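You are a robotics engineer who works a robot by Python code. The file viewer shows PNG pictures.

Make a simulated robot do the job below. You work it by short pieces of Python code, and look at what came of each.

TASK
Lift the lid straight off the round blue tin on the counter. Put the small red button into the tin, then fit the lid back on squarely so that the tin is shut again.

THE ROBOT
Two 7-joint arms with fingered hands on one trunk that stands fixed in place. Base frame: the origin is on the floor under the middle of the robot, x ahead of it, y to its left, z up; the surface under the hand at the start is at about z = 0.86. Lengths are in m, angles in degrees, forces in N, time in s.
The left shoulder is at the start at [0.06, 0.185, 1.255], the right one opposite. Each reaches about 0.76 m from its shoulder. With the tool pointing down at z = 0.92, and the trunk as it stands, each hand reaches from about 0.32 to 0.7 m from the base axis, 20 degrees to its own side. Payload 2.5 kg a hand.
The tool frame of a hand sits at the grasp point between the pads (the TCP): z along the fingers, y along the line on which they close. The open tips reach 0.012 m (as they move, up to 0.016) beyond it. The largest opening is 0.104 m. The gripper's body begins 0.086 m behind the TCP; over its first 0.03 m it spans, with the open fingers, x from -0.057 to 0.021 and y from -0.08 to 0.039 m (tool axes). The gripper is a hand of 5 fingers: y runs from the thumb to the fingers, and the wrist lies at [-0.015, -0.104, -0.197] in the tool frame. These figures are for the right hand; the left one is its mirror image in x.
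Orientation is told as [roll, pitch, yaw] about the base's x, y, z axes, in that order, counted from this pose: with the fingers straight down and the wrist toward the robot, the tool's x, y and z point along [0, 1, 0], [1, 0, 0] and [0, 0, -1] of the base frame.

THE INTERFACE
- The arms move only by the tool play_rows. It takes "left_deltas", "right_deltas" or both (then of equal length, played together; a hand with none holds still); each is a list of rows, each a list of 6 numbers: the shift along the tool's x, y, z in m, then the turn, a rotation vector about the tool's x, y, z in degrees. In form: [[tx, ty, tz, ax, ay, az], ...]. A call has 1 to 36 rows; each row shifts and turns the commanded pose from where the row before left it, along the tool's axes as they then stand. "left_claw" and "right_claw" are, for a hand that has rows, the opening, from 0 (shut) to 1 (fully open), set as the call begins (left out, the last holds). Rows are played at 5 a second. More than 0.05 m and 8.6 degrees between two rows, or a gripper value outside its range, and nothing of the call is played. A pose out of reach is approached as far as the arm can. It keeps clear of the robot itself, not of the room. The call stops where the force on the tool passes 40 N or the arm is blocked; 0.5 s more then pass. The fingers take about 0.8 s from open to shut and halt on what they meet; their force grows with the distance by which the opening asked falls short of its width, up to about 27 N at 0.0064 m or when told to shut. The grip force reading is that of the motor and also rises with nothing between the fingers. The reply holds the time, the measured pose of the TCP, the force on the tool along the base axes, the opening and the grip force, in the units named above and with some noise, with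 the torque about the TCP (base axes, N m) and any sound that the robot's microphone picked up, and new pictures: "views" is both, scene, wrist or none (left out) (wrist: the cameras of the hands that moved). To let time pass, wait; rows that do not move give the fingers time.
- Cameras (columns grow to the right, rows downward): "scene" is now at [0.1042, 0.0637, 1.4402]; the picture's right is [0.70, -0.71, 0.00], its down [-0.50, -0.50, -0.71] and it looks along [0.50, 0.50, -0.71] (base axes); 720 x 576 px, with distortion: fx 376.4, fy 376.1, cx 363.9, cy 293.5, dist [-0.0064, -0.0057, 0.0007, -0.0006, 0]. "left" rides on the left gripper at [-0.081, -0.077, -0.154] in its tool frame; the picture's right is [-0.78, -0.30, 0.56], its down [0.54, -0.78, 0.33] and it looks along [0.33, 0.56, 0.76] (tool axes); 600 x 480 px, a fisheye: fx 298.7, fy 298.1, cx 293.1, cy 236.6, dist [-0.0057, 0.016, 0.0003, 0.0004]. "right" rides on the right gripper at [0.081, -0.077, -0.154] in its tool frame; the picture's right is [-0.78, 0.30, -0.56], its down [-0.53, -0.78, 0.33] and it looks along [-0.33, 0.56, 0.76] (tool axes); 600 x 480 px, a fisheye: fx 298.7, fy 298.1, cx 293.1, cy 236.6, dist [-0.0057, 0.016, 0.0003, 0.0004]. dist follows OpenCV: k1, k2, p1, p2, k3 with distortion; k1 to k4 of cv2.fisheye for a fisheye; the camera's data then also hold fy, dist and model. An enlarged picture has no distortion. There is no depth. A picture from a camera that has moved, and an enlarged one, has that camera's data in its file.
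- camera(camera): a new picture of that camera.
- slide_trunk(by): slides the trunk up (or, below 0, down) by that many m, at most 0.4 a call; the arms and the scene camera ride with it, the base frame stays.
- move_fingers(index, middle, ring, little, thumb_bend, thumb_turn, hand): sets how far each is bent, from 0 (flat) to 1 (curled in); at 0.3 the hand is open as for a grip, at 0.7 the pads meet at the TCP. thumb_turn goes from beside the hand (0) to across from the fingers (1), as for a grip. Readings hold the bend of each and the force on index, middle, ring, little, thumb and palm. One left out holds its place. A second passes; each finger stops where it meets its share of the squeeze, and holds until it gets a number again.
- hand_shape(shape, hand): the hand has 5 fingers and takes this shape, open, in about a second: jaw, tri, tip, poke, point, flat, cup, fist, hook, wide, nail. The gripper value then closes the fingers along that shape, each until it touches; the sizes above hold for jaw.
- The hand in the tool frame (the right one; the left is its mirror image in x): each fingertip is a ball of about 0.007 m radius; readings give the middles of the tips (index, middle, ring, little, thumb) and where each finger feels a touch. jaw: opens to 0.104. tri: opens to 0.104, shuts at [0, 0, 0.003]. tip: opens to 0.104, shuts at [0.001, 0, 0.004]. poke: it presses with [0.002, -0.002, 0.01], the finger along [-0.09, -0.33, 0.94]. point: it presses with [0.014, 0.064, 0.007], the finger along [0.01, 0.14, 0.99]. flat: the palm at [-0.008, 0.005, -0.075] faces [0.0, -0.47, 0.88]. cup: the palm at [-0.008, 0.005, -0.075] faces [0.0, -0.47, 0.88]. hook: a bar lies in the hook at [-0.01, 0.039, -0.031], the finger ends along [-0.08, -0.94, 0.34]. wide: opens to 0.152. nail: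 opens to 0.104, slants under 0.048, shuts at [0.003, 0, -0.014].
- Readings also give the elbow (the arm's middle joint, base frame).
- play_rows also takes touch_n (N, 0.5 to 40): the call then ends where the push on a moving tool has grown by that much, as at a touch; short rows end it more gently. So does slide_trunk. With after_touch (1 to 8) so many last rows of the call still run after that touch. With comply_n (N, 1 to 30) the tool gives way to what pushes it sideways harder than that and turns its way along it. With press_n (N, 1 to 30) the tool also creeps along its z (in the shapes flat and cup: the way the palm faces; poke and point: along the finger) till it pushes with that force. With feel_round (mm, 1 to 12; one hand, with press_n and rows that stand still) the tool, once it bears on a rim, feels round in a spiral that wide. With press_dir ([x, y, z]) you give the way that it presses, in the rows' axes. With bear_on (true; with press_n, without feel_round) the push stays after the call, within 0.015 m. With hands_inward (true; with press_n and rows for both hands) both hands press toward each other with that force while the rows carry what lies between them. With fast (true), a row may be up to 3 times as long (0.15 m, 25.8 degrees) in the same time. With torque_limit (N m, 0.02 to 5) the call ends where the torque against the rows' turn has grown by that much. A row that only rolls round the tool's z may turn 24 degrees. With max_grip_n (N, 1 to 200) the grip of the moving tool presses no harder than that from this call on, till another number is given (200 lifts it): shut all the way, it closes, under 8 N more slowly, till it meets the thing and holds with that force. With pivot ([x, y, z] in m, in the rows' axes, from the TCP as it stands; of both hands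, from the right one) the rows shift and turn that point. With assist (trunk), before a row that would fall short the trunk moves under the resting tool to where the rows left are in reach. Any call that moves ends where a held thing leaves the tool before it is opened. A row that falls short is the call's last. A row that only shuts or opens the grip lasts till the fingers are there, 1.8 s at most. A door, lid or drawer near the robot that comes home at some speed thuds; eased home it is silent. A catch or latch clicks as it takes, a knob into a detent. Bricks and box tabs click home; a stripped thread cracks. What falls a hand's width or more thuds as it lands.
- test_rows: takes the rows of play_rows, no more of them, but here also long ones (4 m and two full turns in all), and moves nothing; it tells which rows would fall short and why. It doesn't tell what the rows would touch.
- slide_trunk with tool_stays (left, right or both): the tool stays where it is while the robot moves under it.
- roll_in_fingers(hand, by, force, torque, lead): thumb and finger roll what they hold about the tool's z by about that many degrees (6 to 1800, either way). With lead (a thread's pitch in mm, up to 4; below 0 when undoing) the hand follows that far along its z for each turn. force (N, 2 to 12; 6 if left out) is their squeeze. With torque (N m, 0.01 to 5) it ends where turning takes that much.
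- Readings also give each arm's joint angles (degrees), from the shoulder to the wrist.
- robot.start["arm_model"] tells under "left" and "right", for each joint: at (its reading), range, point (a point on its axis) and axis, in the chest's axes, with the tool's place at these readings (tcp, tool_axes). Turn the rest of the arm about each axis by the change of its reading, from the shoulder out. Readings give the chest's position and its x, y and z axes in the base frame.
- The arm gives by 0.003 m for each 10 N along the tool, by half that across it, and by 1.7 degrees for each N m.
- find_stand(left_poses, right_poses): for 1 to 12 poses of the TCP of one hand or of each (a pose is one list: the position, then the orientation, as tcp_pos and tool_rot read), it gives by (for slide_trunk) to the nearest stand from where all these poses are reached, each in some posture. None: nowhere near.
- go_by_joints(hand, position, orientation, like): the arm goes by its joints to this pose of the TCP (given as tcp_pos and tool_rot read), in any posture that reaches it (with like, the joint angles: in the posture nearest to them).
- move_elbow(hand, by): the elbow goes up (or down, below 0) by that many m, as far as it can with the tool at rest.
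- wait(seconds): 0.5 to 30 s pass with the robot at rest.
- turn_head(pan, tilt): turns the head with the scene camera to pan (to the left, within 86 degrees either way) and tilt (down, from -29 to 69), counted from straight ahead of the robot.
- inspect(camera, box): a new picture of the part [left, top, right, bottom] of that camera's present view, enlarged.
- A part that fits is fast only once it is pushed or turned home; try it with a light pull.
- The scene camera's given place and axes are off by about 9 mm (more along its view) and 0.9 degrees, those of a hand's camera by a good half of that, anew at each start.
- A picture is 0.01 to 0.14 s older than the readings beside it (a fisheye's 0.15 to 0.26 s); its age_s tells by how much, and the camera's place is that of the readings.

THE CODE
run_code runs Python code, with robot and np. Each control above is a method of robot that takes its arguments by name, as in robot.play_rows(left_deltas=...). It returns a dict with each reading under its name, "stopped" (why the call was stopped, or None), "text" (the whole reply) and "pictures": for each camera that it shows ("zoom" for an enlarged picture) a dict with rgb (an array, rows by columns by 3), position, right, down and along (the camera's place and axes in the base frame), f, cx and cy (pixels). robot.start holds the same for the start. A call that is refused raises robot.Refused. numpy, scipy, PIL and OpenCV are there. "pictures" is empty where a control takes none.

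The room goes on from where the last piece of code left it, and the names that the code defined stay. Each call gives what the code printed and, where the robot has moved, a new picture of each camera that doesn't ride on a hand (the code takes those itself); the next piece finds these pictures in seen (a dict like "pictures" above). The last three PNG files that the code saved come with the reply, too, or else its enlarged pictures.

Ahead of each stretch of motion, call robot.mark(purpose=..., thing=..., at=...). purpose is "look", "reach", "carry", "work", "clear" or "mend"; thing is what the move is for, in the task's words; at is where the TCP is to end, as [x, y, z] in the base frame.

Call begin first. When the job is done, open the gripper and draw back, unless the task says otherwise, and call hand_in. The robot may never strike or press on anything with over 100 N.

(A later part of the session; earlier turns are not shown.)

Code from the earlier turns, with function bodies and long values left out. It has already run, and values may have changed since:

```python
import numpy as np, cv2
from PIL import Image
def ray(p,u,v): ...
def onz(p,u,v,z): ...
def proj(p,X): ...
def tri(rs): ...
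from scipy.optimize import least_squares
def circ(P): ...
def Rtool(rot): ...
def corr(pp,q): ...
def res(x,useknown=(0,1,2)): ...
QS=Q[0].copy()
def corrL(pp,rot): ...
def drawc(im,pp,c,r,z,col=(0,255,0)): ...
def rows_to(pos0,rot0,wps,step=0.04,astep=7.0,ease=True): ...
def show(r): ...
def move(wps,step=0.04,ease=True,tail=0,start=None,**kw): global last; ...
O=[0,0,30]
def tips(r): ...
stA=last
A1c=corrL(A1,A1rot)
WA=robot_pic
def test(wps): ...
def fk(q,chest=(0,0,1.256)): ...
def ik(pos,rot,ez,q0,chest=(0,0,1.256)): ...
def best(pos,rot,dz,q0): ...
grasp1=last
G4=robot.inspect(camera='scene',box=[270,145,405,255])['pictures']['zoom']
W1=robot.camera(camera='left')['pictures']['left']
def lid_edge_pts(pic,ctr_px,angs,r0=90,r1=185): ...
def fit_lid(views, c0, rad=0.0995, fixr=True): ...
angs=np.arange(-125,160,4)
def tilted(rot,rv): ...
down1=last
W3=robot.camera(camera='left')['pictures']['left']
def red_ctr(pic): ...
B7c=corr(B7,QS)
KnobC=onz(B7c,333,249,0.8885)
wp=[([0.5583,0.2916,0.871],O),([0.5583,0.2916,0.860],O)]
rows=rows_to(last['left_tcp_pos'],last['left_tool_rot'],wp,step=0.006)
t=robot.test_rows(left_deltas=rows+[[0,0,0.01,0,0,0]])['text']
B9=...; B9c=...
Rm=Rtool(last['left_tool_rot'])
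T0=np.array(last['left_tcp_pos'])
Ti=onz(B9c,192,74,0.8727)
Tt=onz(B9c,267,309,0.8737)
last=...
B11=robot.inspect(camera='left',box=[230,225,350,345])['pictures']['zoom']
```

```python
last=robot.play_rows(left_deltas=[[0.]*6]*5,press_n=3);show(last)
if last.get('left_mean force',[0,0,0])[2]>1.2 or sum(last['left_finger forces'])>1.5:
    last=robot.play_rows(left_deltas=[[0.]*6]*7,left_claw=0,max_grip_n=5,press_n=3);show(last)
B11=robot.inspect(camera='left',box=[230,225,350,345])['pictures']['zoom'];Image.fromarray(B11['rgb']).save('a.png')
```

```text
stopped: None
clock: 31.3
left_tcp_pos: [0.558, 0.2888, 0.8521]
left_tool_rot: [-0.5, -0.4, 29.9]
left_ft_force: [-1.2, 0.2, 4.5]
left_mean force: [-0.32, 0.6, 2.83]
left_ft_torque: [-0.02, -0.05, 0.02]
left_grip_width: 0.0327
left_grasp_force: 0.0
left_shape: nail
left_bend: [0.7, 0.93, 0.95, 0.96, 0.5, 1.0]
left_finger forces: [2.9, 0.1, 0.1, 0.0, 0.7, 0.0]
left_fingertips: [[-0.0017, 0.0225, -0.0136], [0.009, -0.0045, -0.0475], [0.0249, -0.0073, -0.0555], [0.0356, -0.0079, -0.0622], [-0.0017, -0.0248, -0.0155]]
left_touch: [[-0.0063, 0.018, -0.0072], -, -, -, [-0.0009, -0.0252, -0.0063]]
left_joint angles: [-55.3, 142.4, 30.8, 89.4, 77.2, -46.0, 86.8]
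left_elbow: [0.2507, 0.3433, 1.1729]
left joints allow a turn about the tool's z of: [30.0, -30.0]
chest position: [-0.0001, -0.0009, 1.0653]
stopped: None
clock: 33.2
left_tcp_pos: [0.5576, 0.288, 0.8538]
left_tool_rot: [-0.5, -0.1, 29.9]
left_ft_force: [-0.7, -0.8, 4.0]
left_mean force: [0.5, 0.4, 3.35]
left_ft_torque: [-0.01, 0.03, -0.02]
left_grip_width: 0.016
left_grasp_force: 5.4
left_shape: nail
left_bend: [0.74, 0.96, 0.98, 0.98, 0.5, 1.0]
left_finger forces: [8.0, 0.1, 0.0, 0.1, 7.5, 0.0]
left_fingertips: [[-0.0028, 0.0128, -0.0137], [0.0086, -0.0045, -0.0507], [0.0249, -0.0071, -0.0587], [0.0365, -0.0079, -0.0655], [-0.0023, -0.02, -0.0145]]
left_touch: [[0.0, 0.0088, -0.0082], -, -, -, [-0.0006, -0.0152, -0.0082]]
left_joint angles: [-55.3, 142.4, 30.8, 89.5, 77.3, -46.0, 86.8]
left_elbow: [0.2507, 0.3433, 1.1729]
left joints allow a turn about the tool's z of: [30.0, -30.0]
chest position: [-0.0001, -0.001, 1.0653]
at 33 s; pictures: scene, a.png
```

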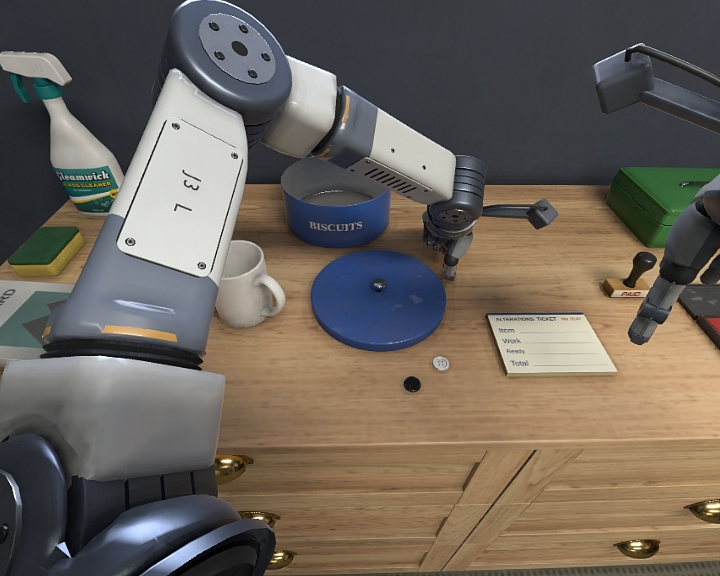

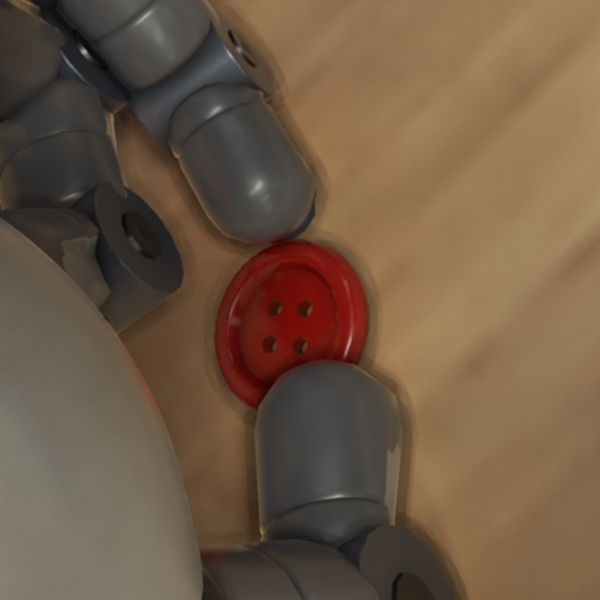

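```python
robot.mark(purpose='carry',thing='small red button',at=[0.525,0.52,0.862])
last=robot.play_rows(left_deltas=[[0,0,-d,0,0,0] for d in (0.004,0.008,0.008,0.008,0.008)]);show(last)
B12=robot.inspect(camera='left',box=[230,225,350,345])['pictures']['zoom'];Image.fromarray(B12['rgb']).save('a.png')
B13=robot.inspect(camera='scene',box=[270,140,405,255])['pictures']['zoom'];Image.fromarray(B13['rgb']).save('b.png')
```

```text
stopped: None
clock: 34.6
left_tcp_pos: [0.5581, 0.2899, 0.8883]
left_tool_rot: [-0.3, -0.1, 29.9]
left_ft_force: [-0.3, -0.3, -0.3]
left_ft_torque: [0.0, -0.02, -0.02]
left_grip_width: 0.0168
left_grasp_force: 4.9
left_shape: nail
left_bend: [0.74, 0.99, 1.0, 1.0, 0.5, 1.0]
left_finger forces: [4.1, 0.1, 0.0, 0.1, 4.1, 0.0]
left_fingertips: [[-0.0038, 0.0122, -0.0128], [0.0094, -0.0028, -0.0565], [0.0248, -0.0053, -0.0638], [0.0369, -0.0058, -0.0696], [-0.0023, -0.02, -0.0145]]
left_touch: [[0.0007, 0.0073, -0.0086], -, -, -, [0.0027, -0.0158, -0.0083]]
left_joint angles: [-52.4, 139.8, 35.1, 89.5, 80.3, -51.5, 80.9]
left_elbow: [0.2396, 0.3491, 1.1845]
left joints allow a turn about the tool's z of: [80.0, -30.0]
chest position: [0.0005, 0.0004, 1.0668]
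at 35 s; pictures: scene, a.png, b.png
```

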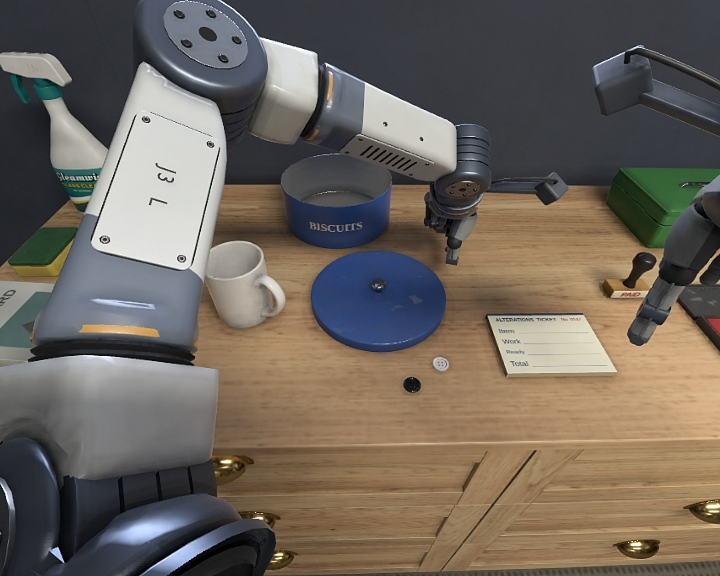

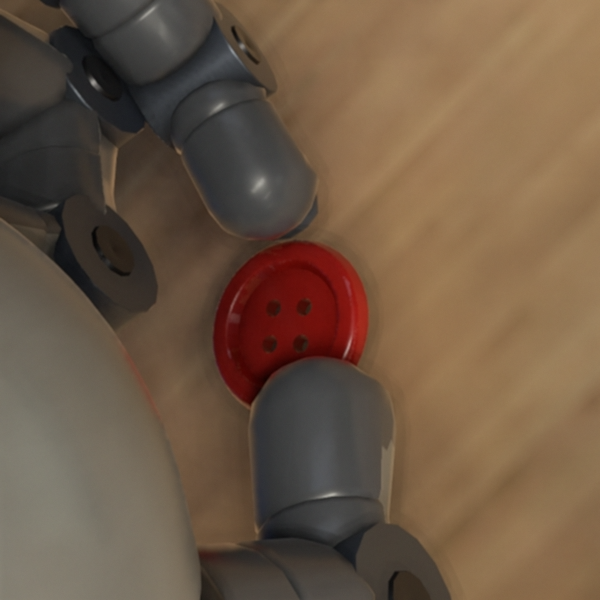

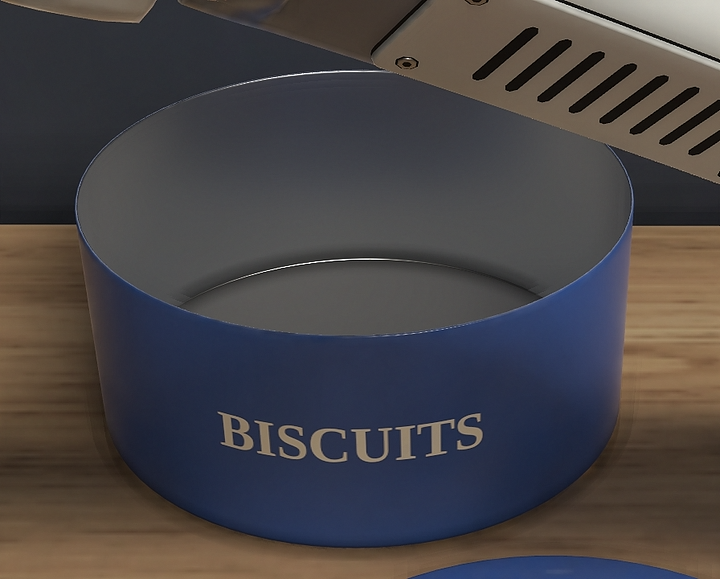

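```python
wp=[([0.557,0.305,0.94],O),([0.554,0.35,0.975],O),([0.546,0.48,0.98],O),([0.543,0.521,0.965],O)]
rows=rows_to(last['left_tcp_pos'],last['left_tool_rot'],wp,step=0.025)
t=robot.test_rows(left_deltas=rows+[[0,0,0.028,0,0,0]]*4)['text'];print(t)
if t.startswith('every'):
    last=robot.play_rows(left_deltas=rows);show(last)
    W6=robot.camera(camera='left')['pictures']['left'];Image.fromarray(W6['rgb']).save('a.png');st6=last
```

```text
every row is in reach
left fingertips at the last pose, as now bent (base frame): [[0.555, 0.523, 0.866], [0.535, 0.526, 0.91], [0.525, 0.539, 0.917], [0.519, 0.549, 0.923], [0.526, 0.508, 0.868]]
stopped: None
clock: 37.6
left_tcp_pos: [0.5411, 0.5208, 0.9646]
left_tool_rot: [0.4, -0.2, 29.9]
left_ft_force: [-0.7, -0.4, 0.4]
left_ft_torque: [0.04, 0.01, 0.0]
left_grip_width: 0.0173
left_grasp_force: 4.7
left_shape: nail
left_bend: [0.74, 0.99, 1.0, 1.0, 0.5, 1.0]
left_finger forces: [5.0, 0.0, 0.0, 0.0, 4.9, 0.0]
left_fingertips: [[-0.0045, 0.012, -0.0146], [0.0094, -0.0028, -0.0565], [0.0248, -0.0053, -0.0638], [0.0369, -0.0058, -0.0696], [-0.0015, -0.0212, -0.0147]]
left_touch: [[0.0012, 0.0066, -0.0079], -, -, -, [0.002, -0.0154, -0.0078]]
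left_joint angles: [-51.5, 123.4, 40.1, 52.5, 103.0, -54.6, 20.8]
left_elbow: [0.1953, 0.4043, 1.1552]
left joints allow a turn about the tool's z of: [30.0, -50.0]
chest position: [0.0005, 0.0004, 1.0668]
at 38 s; pictures: scene, a.png
```

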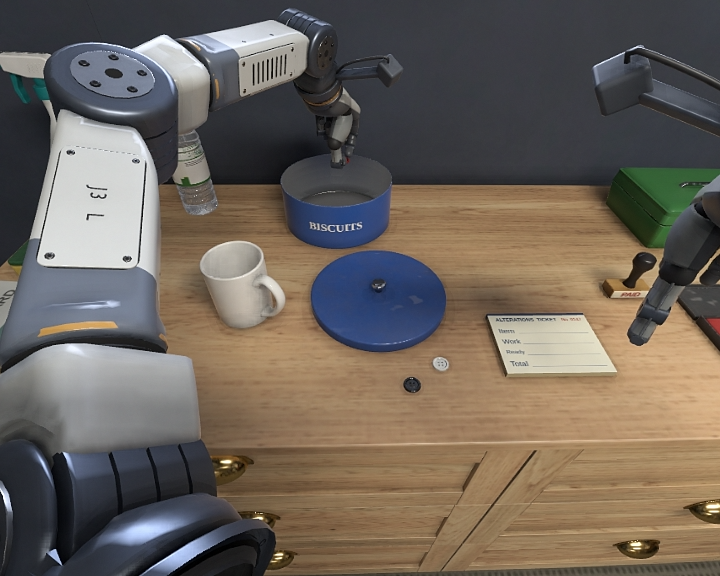

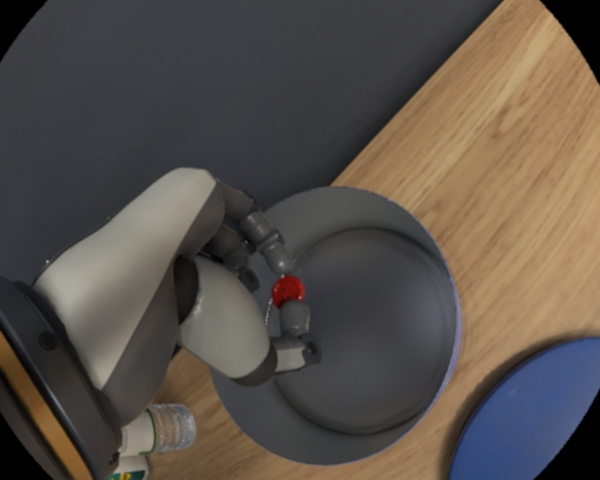

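```python
RimZ=robot.inspect(camera='left',box=[200,175,475,475])['pictures']['zoom'];RimZc=corrL(RimZ,last['left_tool_rot']);Image.fromarray(RimZ['rgb']).save('c.png')
r=move([([0.5425,0.521,0.872],O)],step=0.025);show(r)
if not r['stopped']:
    last=robot.play_rows(left_deltas=[[0,0,0.003,0,0,0]]*7,touch_n=1.5);show(last)
W7=robot.camera(camera='left')['pictures']['left'];Image.fromarray(W7['rgb']).save('a.png')
```

```text
stopped: None
clock: 39.1
left_tcp_pos: [0.5442, 0.5184, 0.8733]
left_tool_rot: [-0.3, 0.2, 29.9]
left_ft_force: [-0.1, 0.4, 1.1]
left_ft_torque: [0.04, -0.02, 0.01]
left_grip_width: 0.0174
left_grasp_force: 5.1
left_shape: nail
left_bend: [0.74, 0.99, 1.0, 1.0, 0.5, 1.0]
left_finger forces: [5.0, 0.1, 0.0, 0.0, 5.0, 0.1]
left_fingertips: [[-0.0045, 0.012, -0.0146], [0.0094, -0.0028, -0.0565], [0.0248, -0.0053, -0.0638], [0.0369, -0.0058, -0.0696], [-0.0015, -0.0212, -0.0147]]
left_touch: [[0.0009, 0.0067, -0.008], -, -, -, [0.0027, -0.0154, -0.0084]]
left_joint angles: [-62.2, 121.3, 38.4, 56.1, 102.2, -41.9, 25.9]
left_elbow: [0.2028, 0.406, 1.1221]
left joints allow a turn about the tool's z of: [20.0, -50.0]
chest position: [0.0004, 0.0004, 1.0668]
stopped: stopped in row 7 (left hand): the force on the tool changed by as much as was asked; the commanded pose now lies on the row's line, as far along as the tool got
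clock: 41.0
left_tcp_pos: [0.5444, 0.5194, 0.8581]
left_tool_rot: [-0.3, 0.2, 29.9]
left_ft_force: [0.6, -0.4, -0.3]
left_ft_torque: [0.01, 0.02, 0.02]
left_grip_width: 0.0176
left_grasp_force: 5.1
left_shape: nail
left_bend: [0.74, 0.99, 1.0, 1.0, 0.5, 1.0]
left_finger forces: [5.3, 0.0, 0.0, 0.1, 5.5, 0.0]
left_fingertips: [[-0.0045, 0.012, -0.0146], [0.0094, -0.0028, -0.0565], [0.0248, -0.0053, -0.0638], [0.0369, -0.0058, -0.0696], [-0.0015, -0.0212, -0.0147]]
left_touch: [[0.0009, 0.007, -0.0085], -, -, -, [0.0013, -0.0149, -0.0077]]
left_joint angles: [-62.5, 122.7, 33.7, 56.0, 105.9, -38.2, 25.9]
left_elbow: [0.2046, 0.4045, 1.1242]
left joints allow a turn about the tool's z of: [10.0, -40.0]
chest position: [0.0007, -0.0, 1.0655]
stopped in row 7 (left hand): the force on the tool changed by as much as was asked; the commanded pose now lies on the row's line, as far along as the tool got
at 41 s; pictures: scene, c.png, a.png
```

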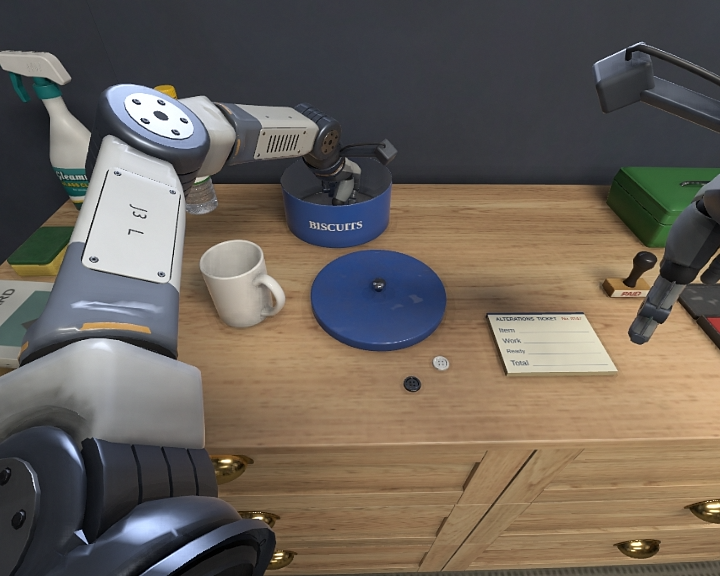

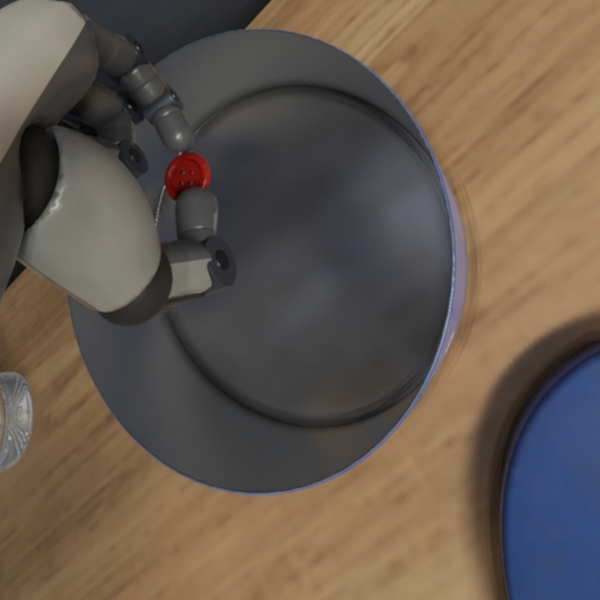

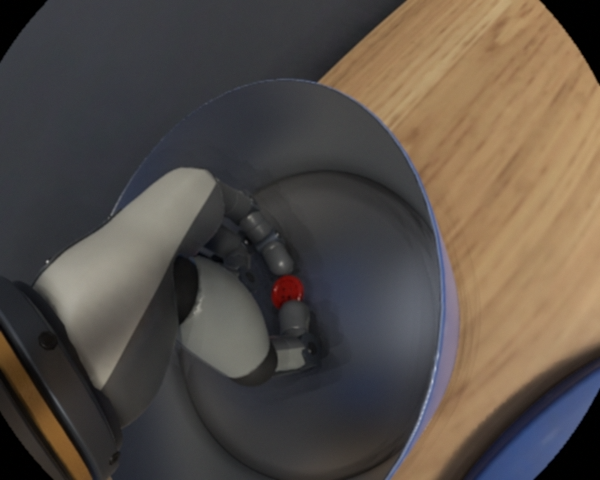

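```python
robot.mark(purpose='clear',thing='small red button',at=[0.542,0.52,0.97])
last=robot.play_rows(left_deltas=[[0.]*6],left_claw=0.34);print(last['left_grip_width'],last['left_finger forces'])
r=move([([0.5435,0.5195,0.88],O),([0.541,0.518,0.972],O)],step=0.028);show(r)
W8=robot.camera(camera='left')['pictures']['left'];Image.fromarray(W8['rgb']).save('a.png');st8=last
B14=robot.inspect(camera='scene',box=[348,258,408,308])['pictures']['zoom'];Image.fromarray(B14['rgb']).save('b.png')
```

```text
0.0362 [0.2, 0.0, 0.0, 0.1, 0.0, 0.1]
stopped: None
clock: 43.9
left_tcp_pos: [0.5402, 0.518, 0.9732]
left_tool_rot: [0.1, -0.1, 30.2]
left_ft_force: [0.0, 0.5, -0.1]
left_ft_torque: [0.0, 0.05, 0.01]
left_grip_width: 0.0355
left_grasp_force: 0.1
left_shape: nail
left_bend: [0.68, 0.93, 0.95, 0.96, 0.47, 1.0]
left_finger forces: [0.0, 0.0, 0.0, 0.0, 0.0, 0.0]
left_fingertips: [[-0.0022, 0.0247, -0.0141], [0.0081, -0.0035, -0.0482], [0.0248, -0.0071, -0.0555], [0.036, -0.0075, -0.0619], [-0.0012, -0.026, -0.0153]]
left_joint angles: [-48.3, 124.8, 35.0, 53.1, 106.2, -54.2, 21.0]
left_elbow: [0.1926, 0.4024, 1.1613]
left joints allow a turn about the tool's z of: [30.0, -50.0]
chest position: [0.0007, -0.0, 1.0655]
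at 44 s; pictures: scene, a.png, b.png
```

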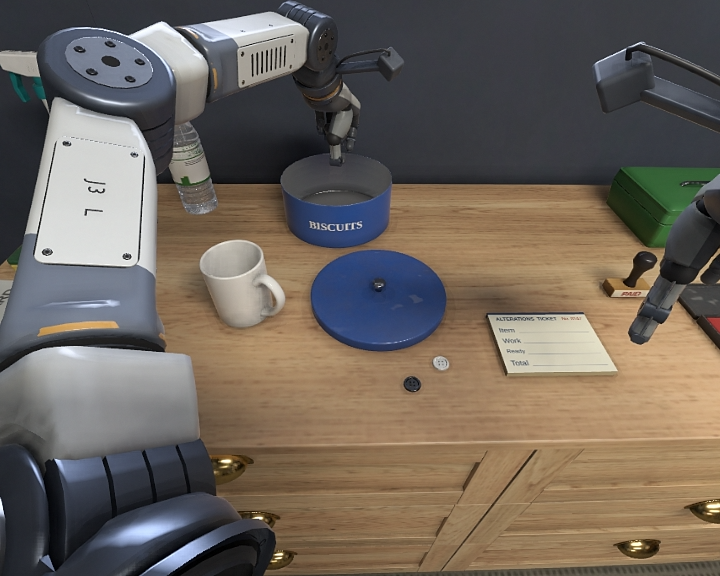

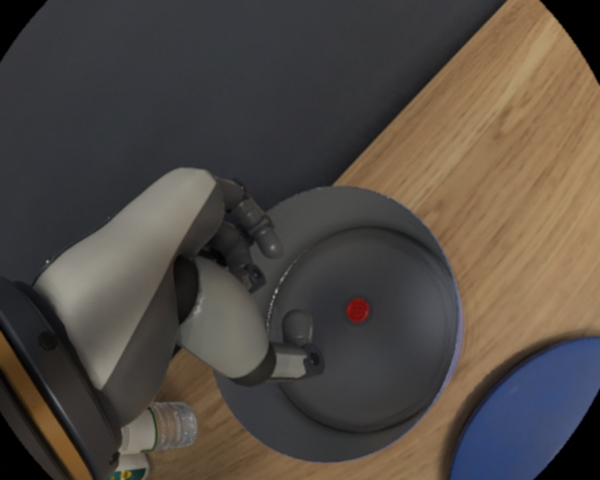

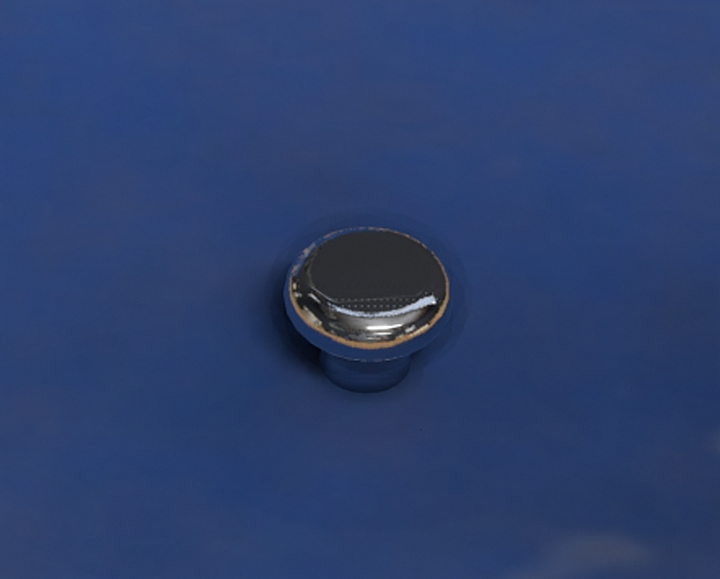

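```python
B14c=corr(B14,QS)
for z in (0.888,0.891,0.894): print(onz(B14c,369,294,z))
robot.mark(purpose='reach',thing='lid of the round blue tin',at=[0.409,0.32,0.888])
wp=[([0.49,0.445,0.975],O),([0.43,0.352,0.96],O),([0.409,0.32,0.925],O)]
rows=rows_to(last['left_tcp_pos'],last['left_tool_rot'],wp,step=0.036)
t=robot.test_rows(left_deltas=rows+[[0,0,0.04,0,0,0]])['text'];print(t)
if t.startswith('every'):
    last=robot.play_rows(left_deltas=rows);print(last['stopped'])
    last=robot.hand_shape(shape='tri',hand='left');show(last)
    C1=robot.inspect(camera='left',box=[260,235,380,355])['pictures']['zoom'];C1c=corrL(C1,last['left_tool_rot']);Image.fromarray(C1['rgb']).save('a.png')
    W9=robot.camera(camera='left')['pictures']['left'];Image.fromarray(W9['rgb']).save('b.png');st9=last
```

```text
[0.41713203 0.32350468 0.888     ]
[0.41463749 0.32138338 0.891     ]
[0.41214296 0.31926209 0.894     ]
every row is in reach
left fingertips at the last pose, as now bent (base frame): [[0.432, 0.33, 0.897], [0.401, 0.325, 0.931], [0.39, 0.337, 0.938], [0.384, 0.346, 0.945], [0.387, 0.305, 0.898]]
None
stopped: None
clock: 47.0
left_tcp_pos: [0.4087, 0.3189, 0.9241]
left_tool_rot: [0.0, 0.2, 30.0]
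left_ft_force: [0.0, -0.4, 0.1]
left_ft_torque: [-0.01, 0.05, 0.05]
left_grip_width: 0.0941
left_grasp_force: 0.1
left_shape: tri
left_bend: [0.31, 0.35, 0.95, 0.96, 0.3, 0.98]
left_finger forces: [0.1, 0.0, 0.1, 0.1, 0.1, 0.0]
left_fingertips: [[-0.0079, 0.058, 0.0026], [0.0082, 0.0531, 0.0038], [0.0248, -0.0071, -0.0555], [0.036, -0.0075, -0.0619], [-0.0015, -0.0583, 0.0025]]
left_joint angles: [-14.4, 111.7, 17.8, 126.5, 71.4, -70.3, 80.8]
left_elbow: [0.1045, 0.4327, 1.1638]
chest position: [0.0007, -0.0, 1.0655]
at 47 s; pictures: scene, a.png, b.png
```

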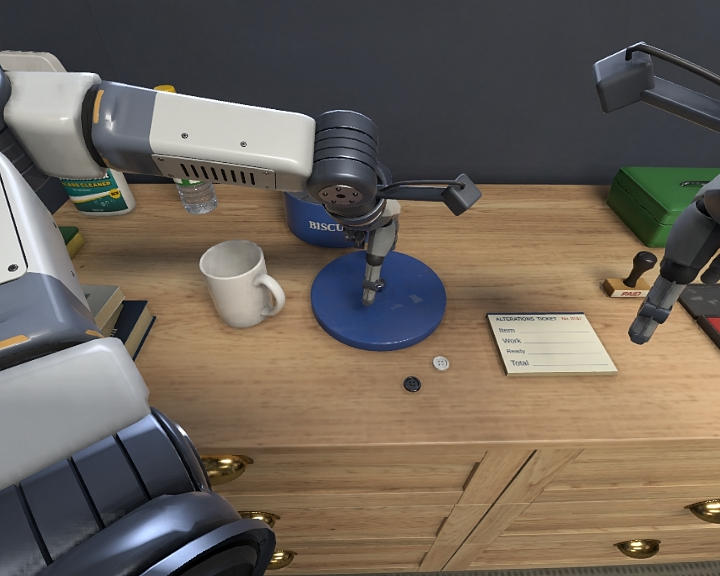

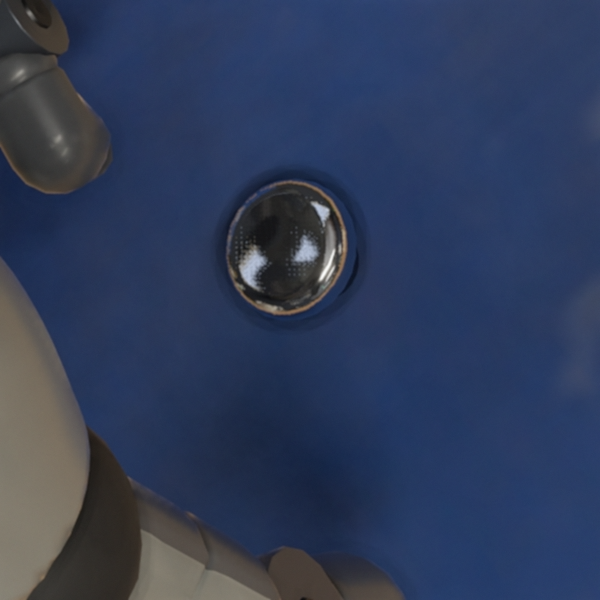

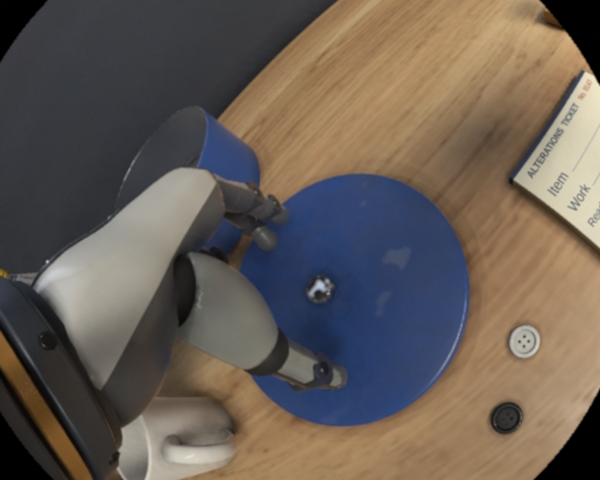

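```python
def fit_level(pic,st,ctr):
    e=lid_edge_pts(pic,ctr,angs);Wc=corrL(pic,st['left_tool_rot'])
    D=np.array([ray(Wc,u,v)[1] for u,v in e]);o_=Wc['position']
    def f(q):
        P=o_+D*((q[2]-0.002-o_[2])/D[:,2])[:,None];return (np.hypot(P[:,0]-q[0],P[:,1]-q[1])-0.0995)*1000
    s=least_squares(f,np.array(st['left_tcp_pos'])-[0,0,0.03],loss='soft_l1',f_scale=0.3,x_scale=0.01)
    return s.x.round(4),len(e),np.median(np.abs(s.fun)).round(2)
print('A',fit_level(WA,stA,(355,305)),stA['left_tcp_pos'],WA['position'])
print('g1',fit_level(W1,grasp1,(342,303)),grasp1['left_tcp_pos'])
print('9',fit_level(W9,st9,(352,300)),st9['left_tcp_pos'])
print('3',fit_level(W3,down1,(342,303)),down1['left_tcp_pos'])
for z in (0.885,0.887,0.889): print(z,onz(C1c,291,250,z))
print('first',onz(A1c,312,313,0.9615))
```

```text
A (array([0.5263, 0.5227, 0.9483]), 68, np.float64(0.26)) [0.5248, 0.5235, 0.9952] [0.4975 0.4148 1.1476]
g1 (array([0.524 , 0.5224, 0.95  ]), 72, np.float64(0.24)) [0.5248, 0.525, 0.9633]
9 (array([0.4144, 0.3212, 0.8791]), 66, np.float64(0.26)) [0.4087, 0.3189, 0.9241]
3 (array([0.4086, 0.317 , 0.8801]), 71, np.float64(0.14)) [0.4071, 0.3195, 0.8894]
0.885 [0.41540781 0.32525719 0.885     ]
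0.887 [0.41505456 0.32410394 0.887     ]
0.889 [0.41470131 0.32295069 0.889     ]
first [0.52586481 0.52194848 0.9615    ]
at 47 s; pictures: none, as the robot has not moved
```

```python
r=move([([0.4135,0.3232,0.903],O)],step=0.007,left_claw=0.42);print(r['stopped'],r['left_tcp_pos'],r['left_grip_width'])
r=move([([0.4135,0.3232,0.8925],O)],step=0.004,ease=False,touch_n=2.0,start=([0.4135,0.3232,0.903],O));show(r)
C2=robot.inspect(camera='left',box=[230,210,350,330])['pictures']['zoom'];C2c=corrL(C2,last['left_tool_rot']);Image.fromarray(C2['rgb']).save('a.png')
W10=robot.camera(camera='left')['pictures']['left'];print(fit_level(W10,last,(342,303)))
```

```text
None [0.414, 0.3237, 0.9009] 0.0439
stopped: None
clock: 49.7
left_tcp_pos: [0.413, 0.3246, 0.8914]
left_tool_rot: [0.1, -0.3, 29.9]
left_ft_force: [-0.2, 0.9, 0.0]
left_ft_torque: [-0.02, 0.03, -0.03]
left_grip_width: 0.043
left_grasp_force: 0.1
left_shape: tri
left_bend: [0.53, 0.53, 0.95, 0.96, 0.53, 1.0]
left_finger forces: [0.0, 0.1, 0.0, 0.0, 0.0, 0.0]
left_fingertips: [[-0.0076, 0.0291, 0.0039], [0.0079, 0.0291, 0.0036], [0.0242, -0.0075, -0.0539], [0.0375, -0.0068, -0.0623], [0.0006, -0.0295, 0.0037]]
left_joint angles: [-20.3, 111.3, 16.2, 126.4, 64.4, -66.2, 85.0]
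left_elbow: [0.1153, 0.4354, 1.1585]
left joints allow a turn about the tool's z of: [220.0, -120.0]
chest position: [0.0007, -0.0, 1.0655]
(array([0.415 , 0.3211, 0.8795]), 69, np.float64(0.25))
at 50 s; pictures: scene, a.png
```

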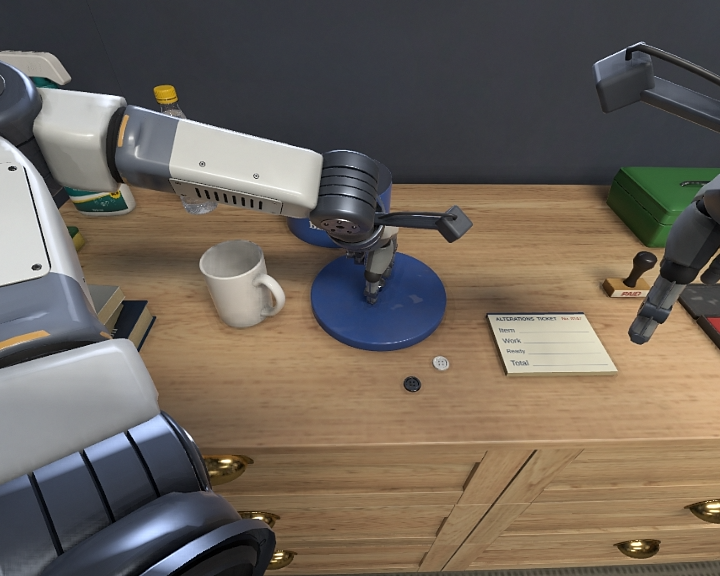

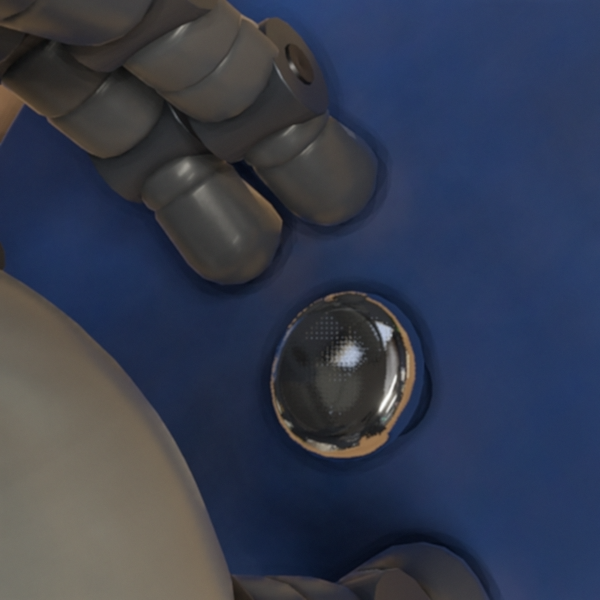

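```python
last=robot.play_rows(left_deltas=[[-0.002,0.001,0,0,0,0]]+[[0.]*6]*9,left_claw=0,max_grip_n=10)
show(last);grasp2=last
C3=robot.inspect(camera='left',box=[230,210,350,330])['pictures']['zoom'];Image.fromarray(C3['rgb']).save('a.png')
W11=robot.camera(camera='left')['pictures']['left'];print(fit_level(W11,last,(342,303)))
def lid_hand(pic,st):
    e=lid_edge_pts(pic,(342,303),angs);return fit_lid([(corrL(pic,st['left_tool_rot']),e,0.002)],np.array(st['left_tcp_pos'])-[0,0,0.013]),len(e)
print(lid_hand(W11,last),lid_hand(W1,grasp1),lid_hand(W3,down1))
```

```text
stopped: None
clock: 52.2
left_tcp_pos: [0.4133, 0.3211, 0.8916]
left_tool_rot: [0.1, -0.2, 29.9]
left_ft_force: [-0.1, 1.0, -0.4]
left_mean force: [0.08, -0.13, 0.1]
left_ft_torque: [0.02, 0.03, 0.0]
left_grip_width: 0.0147
left_grasp_force: 7.1
left_shape: tri
left_bend: [0.65, 0.67, 1.0, 1.0, 0.64, 1.0]
left_finger forces: [3.4, 3.9, 0.1, 0.0, 6.1, 0.0]
left_fingertips: [[-0.0095, 0.0145, 0.0042], [0.0088, 0.012, 0.0032], [0.0249, -0.0069, -0.0629], [0.0356, -0.0066, -0.0679], [0.0003, -0.0151, 0.0024]]
left_touch: [[-0.0064, 0.011, 0.0019], [0.0063, 0.0079, 0.0008], -, -, [-0.0009, -0.0102, 0.0005]]
left_joint angles: [-21.1, 111.9, 16.7, 126.2, 64.6, -65.9, 85.5]
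left_elbow: [0.1163, 0.434, 1.1565]
left joints allow a turn about the tool's z of: [220.0, -120.0]
chest position: [0.0008, -0.0, 1.0655]
(array([0.4173, 0.3204, 0.879 ]), 71, np.float64(0.36))
((array([0.4168, 0.3201, 0.8783]), array([ 1.41, -0.82]), np.float64(0.0995), 0.09), 71) ((array([0.5238, 0.522 , 0.9493]), array([ 1.21, -0.31]), np.float64(0.0995), 0.14), 72) ((array([0.4086, 0.3167, 0.8799]), array([ 0.67, -0.08]), np.float64(0.0995), 0.08), 71)
at 52 s; pictures: scene, a.png
```

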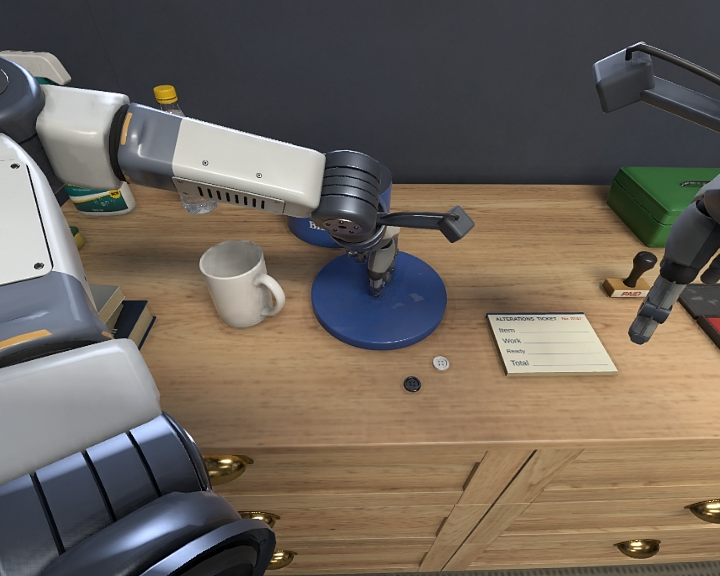

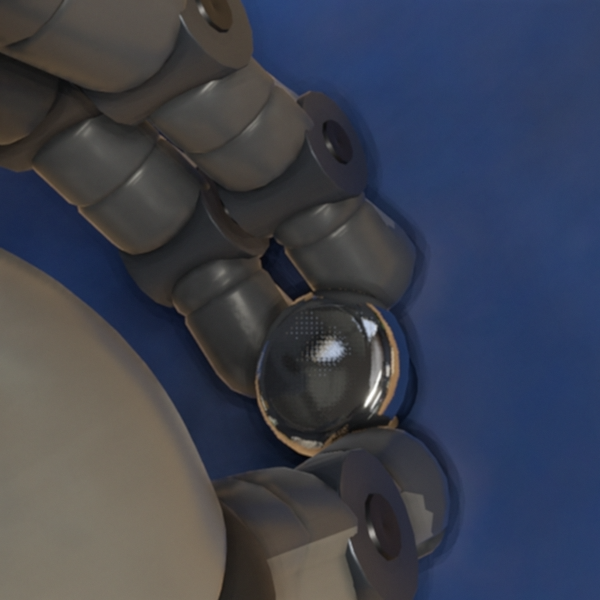

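```python
robot.mark(purpose='carry',thing='lid of the round blue tin',at=[0.523,0.524,0.963])
wp=[([0.4135,0.3215,0.96],O),([0.42,0.335,0.995],O),([0.45,0.39,1.008],O),([0.505,0.492,1.006],O),([0.5215,0.524,0.999],O)]
rows=rows_to(last['left_tcp_pos'],last['left_tool_rot'],wp,step=0.022)
t=robot.test_rows(left_deltas=rows+[[0,0,0.04,0,0,0]])['text'];print(t,len(rows))
if t.startswith('every'):
    last=robot.play_rows(left_deltas=rows+[[0.]*6]*2);show(last);st12=last
    W12=robot.camera(camera='left')['pictures']['left'];Image.fromarray(W12['rgb']).save('a.png');print(lid_hand(W12,last))
    D1=robot.inspect(camera='scene',box=[268,118,405,252])['pictures']['zoom'];D1c=corr(D1,QS);Image.fromarray(D1['rgb']).save('b.png')
```

```text
every row is in reach
left fingertips at the last pose, as now bent (base frame): [[0.54, 0.525, 0.954], [0.529, 0.539, 0.954], [0.505, 0.544, 1.021], [0.499, 0.553, 1.026], [0.511, 0.518, 0.955]] 16
stopped: None
clock: 56.0
left_tcp_pos: [0.5248, 0.5265, 0.9971]
left_tool_rot: [0.1, -0.1, 30.1]
left_ft_force: [0.0, 0.0, -1.5]
left_mean force: [-0.34, 0.16, -1.13]
left_ft_torque: [0.0, 0.0, 0.0]
left_grip_width: 0.0151
left_grasp_force: 10.2
left_shape: tri
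left_bend: [0.66, 0.67, 1.0, 1.0, 0.63, 1.0]
left_finger forces: [5.8, 6.3, 0.0, 0.0, 9.0, 0.0]
left_fingertips: [[-0.0091, 0.0128, 0.0033], [0.0077, 0.0119, 0.0024], [0.0263, -0.0053, -0.0643], [0.0366, -0.005, -0.0699], [-0.0008, -0.0151, 0.0025]]
left_touch: [[-0.0056, 0.0108, 0.0025], [0.0072, 0.0083, 0.003], -, -, [-0.0006, -0.012, 0.0022]]
left_joint angles: [-42.5, 123.6, 33.1, 53.6, 106.7, -57.7, 18.3]
left_elbow: [0.18, 0.3996, 1.1731]
left joints allow a turn about the tool's z of: [30.0, -60.0]
chest position: [0.0008, 0.0001, 1.0655]
((array([0.5249, 0.5239, 0.9858]), array([ 1.55, -0.88]), np.float64(0.0995), 0.17), 72)
at 56 s; pictures: scene, a.png, b.png
```

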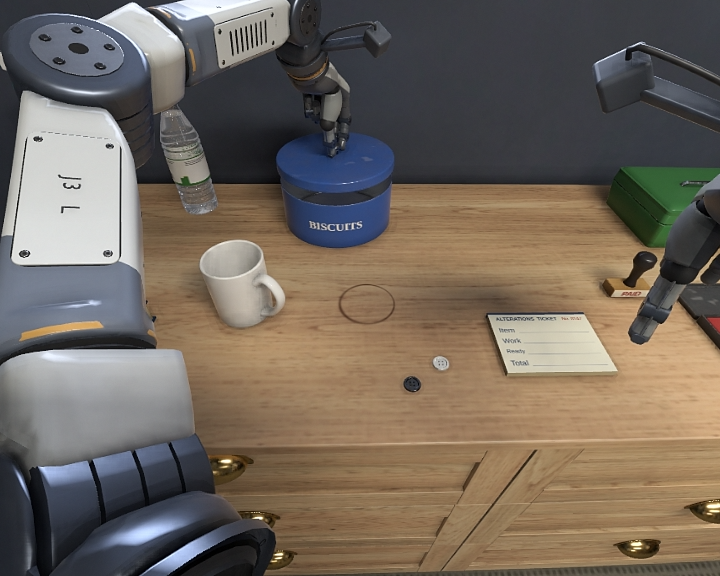

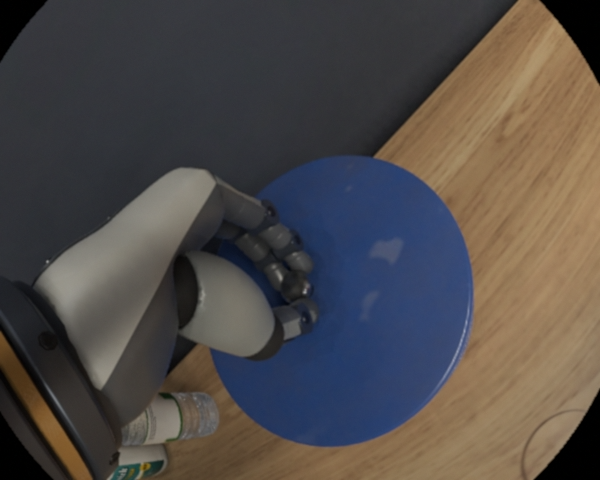

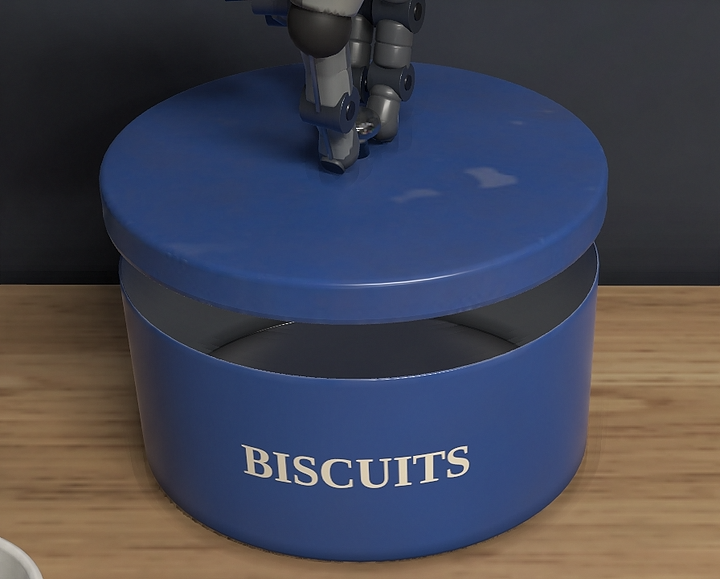

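```python
def edge_fit(pic,c,r,z,adeg,win=7,chan='auto',tilt=(0,0)):
    im=cv2.GaussianBlur(pic['rgb'].astype(np.float32),(0,0),0.8);out=[]
    for a in np.radians(adeg):
        def P(rr,aa): return [c[0]+rr*np.cos(aa),c[1]+rr*np.sin(aa),z]
        q0,q1=proj(pic,[P(r,a),P(r,a+0.01)]);t=(q1-q0)/np.linalg.norm(q1-q0);n=np.array([t[1],-t[0]])
        s=np.arange(-win,win+.01,0.25);acc=0
        for k in (-2,-1,0,1,2):
            xs=(q0[0]+s*n[0]+k*t[0]).astype(np.float32);ys=(q0[1]+s*n[1]+k*t[1]).astype(np.float32)
            acc=acc+cv2.remap(im,xs[None],ys[None],cv2.INTER_LINEAR)[0]
        v=acc[:,2]-acc[:,0] if chan=='auto' else acc.sum(1)
        g=np.abs(np.gradient(v));i=g.argmax();out.append(q0+s[i]*n)
    return np.array(out)
def fit_c(pic,sets,c0):
    # sets: (pts, r, dz) level circles sharing a centre; z free
    RS=[(np.array([ray(pic,u,v)[1] for u,v in pts]),r,dz) for pts,r,dz in sets];o_=pic['position']
    def f(q):
        out=[]
        for D,r,dz in RS:
            P=o_+D*((c0[2]-dz-o_[2])/D[:,2])[:,None];out+=list((np.hypot(P[:,0]-q[0],P[:,1]-q[1])-q[2])*1000)
        return np.array(out)
    s=least_squares(f,[c0[0],c0[1],0.099],loss='soft_l1',f_scale=0.3,x_scale=0.01);return s.x.round(4),np.median(np.abs(s.fun)).round(2)
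G4c=corr(G4,QS)
far=list(range(-55,15,5))+list(range(75,150,5)); near=list(range(165,290,5))
# tin base, before and now
for nm,pp in (('before',G4c),('now',D1c)):
    e=edge_fit(pp,(0.5245,0.5255),0.098,0.861,near);print(nm,'tin base',fit_c(pp,[(e,0,0)],(0.5245,0.5255,0.861)))
e0=edge_fit(G4c,(0.5245,0.5255),0.0995,0.946,far);print('seated lid',fit_c(G4c,[(e0,0,0)],(0.5245,0.5255,0.946)))
zz=0.946+(0.9858-0.9493)
e1=edge_fit(D1c,(0.5255,0.527),0.0995,zz,far,win=10)
for dz in (-0.001,0,0.001): print('lid now',dz,fit_c(D1c,[(e1,0,0)],(0.5245,0.5255,zz+dz)))
im=D1['rgb'].copy()
for q in e1: cv2.circle(im,(int(q[0]),int(q[1])),1,(0,255,0),-1)
Image.fromarray(im).save('b.png')
# hand camera: camera shift from the static wood grain
def cam_shift(Pa,ra,Pb,rb):
    A=corrL(Pa,ra);B=corrL(Pb,rb)
    xs=np.arange(0.45,0.80,0.0007);ys=np.arange(0.30,0.62,0.0007);Xg,Yg=np.meshgrid(xs,ys);G=np.c_[Xg.ravel(),Yg.ravel(),np.full(Xg.size,0.8595)]
    ims=[];ms=[]
    for pp in (A,B):
        q=proj(pp,G).astype(np.float32);w=cv2.remap(pp['rgb'],q[:,0].reshape(Xg.shape),q[:,1].reshape(Xg.shape),cv2.INTER_LINEAR).astype(np.float32)
        m=(w[...,0]-w[...,2]>35)&(q[:,0].reshape(Xg.shape)<590)&(q[:,1].reshape(Xg.shape)>10);g=w.mean(2);g=cv2.GaussianBlur(g,(0,0),1)-cv2.GaussianBlur(g,(0,0),6);ims.append(g);ms.append(cv2.erode(m.astype(np.uint8),np.ones((25,25),np.uint8))>0)
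    m=ms[0]&ms[1];best=[]
    for dx in np.arange(-8,8.1,0.5):
        for dy in np.arange(-8,8.1,0.5):
            w=cv2.warpAffine(ims[1],np.float32([[1,0,-dx],[0,1,-dy]]),ims[1].shape[::-1]);best.append((np.corrcoef(ims[0][m],w[m])[0,1],dx*0.7,dy*0.7))
    return max(best),m.sum()
print('apparent shift of the counter (mm)',cam_shift(W1,grasp1['left_tool_rot'],W12,st12['left_tool_rot']))
print('fk',fk(grasp1['left_joint angles'],grasp1['chest position'])[0],fk(st12['left_joint angles'],st12['chest position'])[0])
rs=[robot.camera(camera='left') for _ in range(4)];print([ (x.get('left_tcp_pos'),x['pictures']['left']['position']) for x in rs])
```

```text
before tin base (array([0.5236, 0.5247, 0.0971]), np.float64(0.08))
now tin base (array([0.5239, 0.5251, 0.0974]), np.float64(0.07))
seated lid (array([0.5244, 0.5258, 0.0995]), np.float64(0.19))
lid now -0.001 (array([0.5292, 0.5314, 0.0998]), np.float64(0.33))
lid now 0 (array([0.5277, 0.5297, 0.0995]), np.float64(0.33))
lid now 0.001 (array([0.5261, 0.528 , 0.0991]), np.float64(0.32))
apparent shift of the counter (mm) ((np.float64(0.9813271110299522), np.float64(0.0), np.float64(1.0499999999999998)), np.int64(90454))
fk [0.52304548 0.5258009  0.96366292] [0.52438489 0.52601078 0.99787596]
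[(None, array([0.4973, 0.4165, 1.1506])), (None, array([0.4973, 0.4165, 1.1506])), (None, array([0.4973, 0.4165, 1.1506])), (None, array([0.4973, 0.4165, 1.1506]))]
at 56 s; pictures: b.png
```

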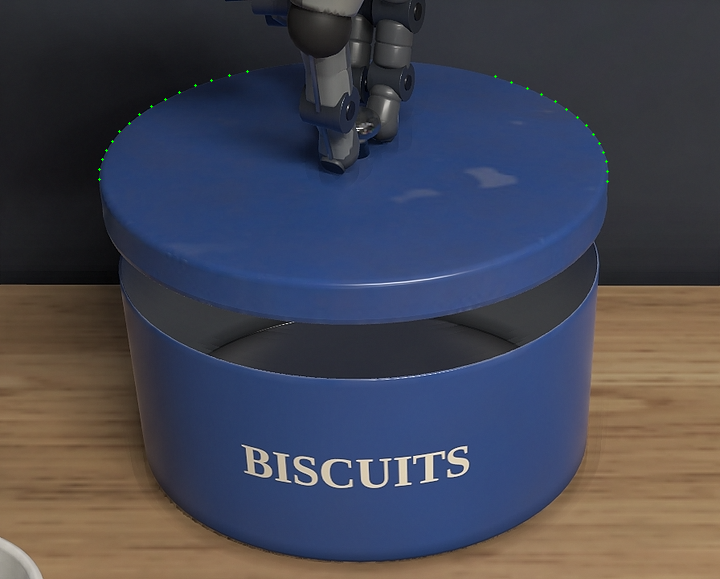

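```python
Rm=Rtool(last['left_tool_rot'])
def row(d): return [float(x) for x in Rm.T@np.array(d)]+[0.,0.,0.]
rows=[row([-0.0007,-0.0007,-0.005]),row([-0.0007,-0.0007,-0.005]),row([0,0,-0.004])]+[row([0,0,-0.003])]*8
last=robot.play_rows(left_deltas=rows,touch_n=3);show(last)
W13=robot.camera(camera='left')['pictures']['left'];print(lid_hand(W13,last))
D2=robot.inspect(camera='scene',box=[270,145,405,255])['pictures']['zoom'];Image.fromarray(D2['rgb']).save('b.png')
```

```text
stopped: None
clock: 58.5
left_tcp_pos: [0.5216, 0.5233, 0.9612]
left_tool_rot: [0.0, -0.2, 30.1]
left_ft_force: [0.4, -0.9, 0.6]
left_ft_torque: [-0.06, 0.06, 0.0]
left_grip_width: 0.0152
left_grasp_force: 10.2
left_shape: tri
left_bend: [0.66, 0.67, 1.0, 1.0, 0.63, 1.0]
left_finger forces: [6.2, 6.8, 0.0, 0.0, 11.4, 0.0]
left_fingertips: [[-0.0091, 0.0128, 0.0033], [0.0089, 0.0112, 0.004], [0.0263, -0.0053, -0.0643], [0.0366, -0.005, -0.0699], [-0.0008, -0.0151, 0.0025]]
left_touch: [[-0.0075, 0.0112, 0.0035], [0.0077, 0.0087, 0.0022], -, -, [-0.001, -0.012, 0.0041]]
left_joint angles: [-43.5, 120.7, 31.1, 59.3, 103.7, -52.6, 22.5]
left_elbow: [0.1729, 0.4099, 1.1603]
left joints allow a turn about the tool's z of: [40.0, -60.0]
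chest position: [0.0007, -0.0002, 1.0656]
heard: snap
((array([0.5235, 0.5217, 0.9509]), array([ 1.41, -1.04]), np.float64(0.0995), 0.12), 72)
at 59 s; pictures: scene, b.png
```

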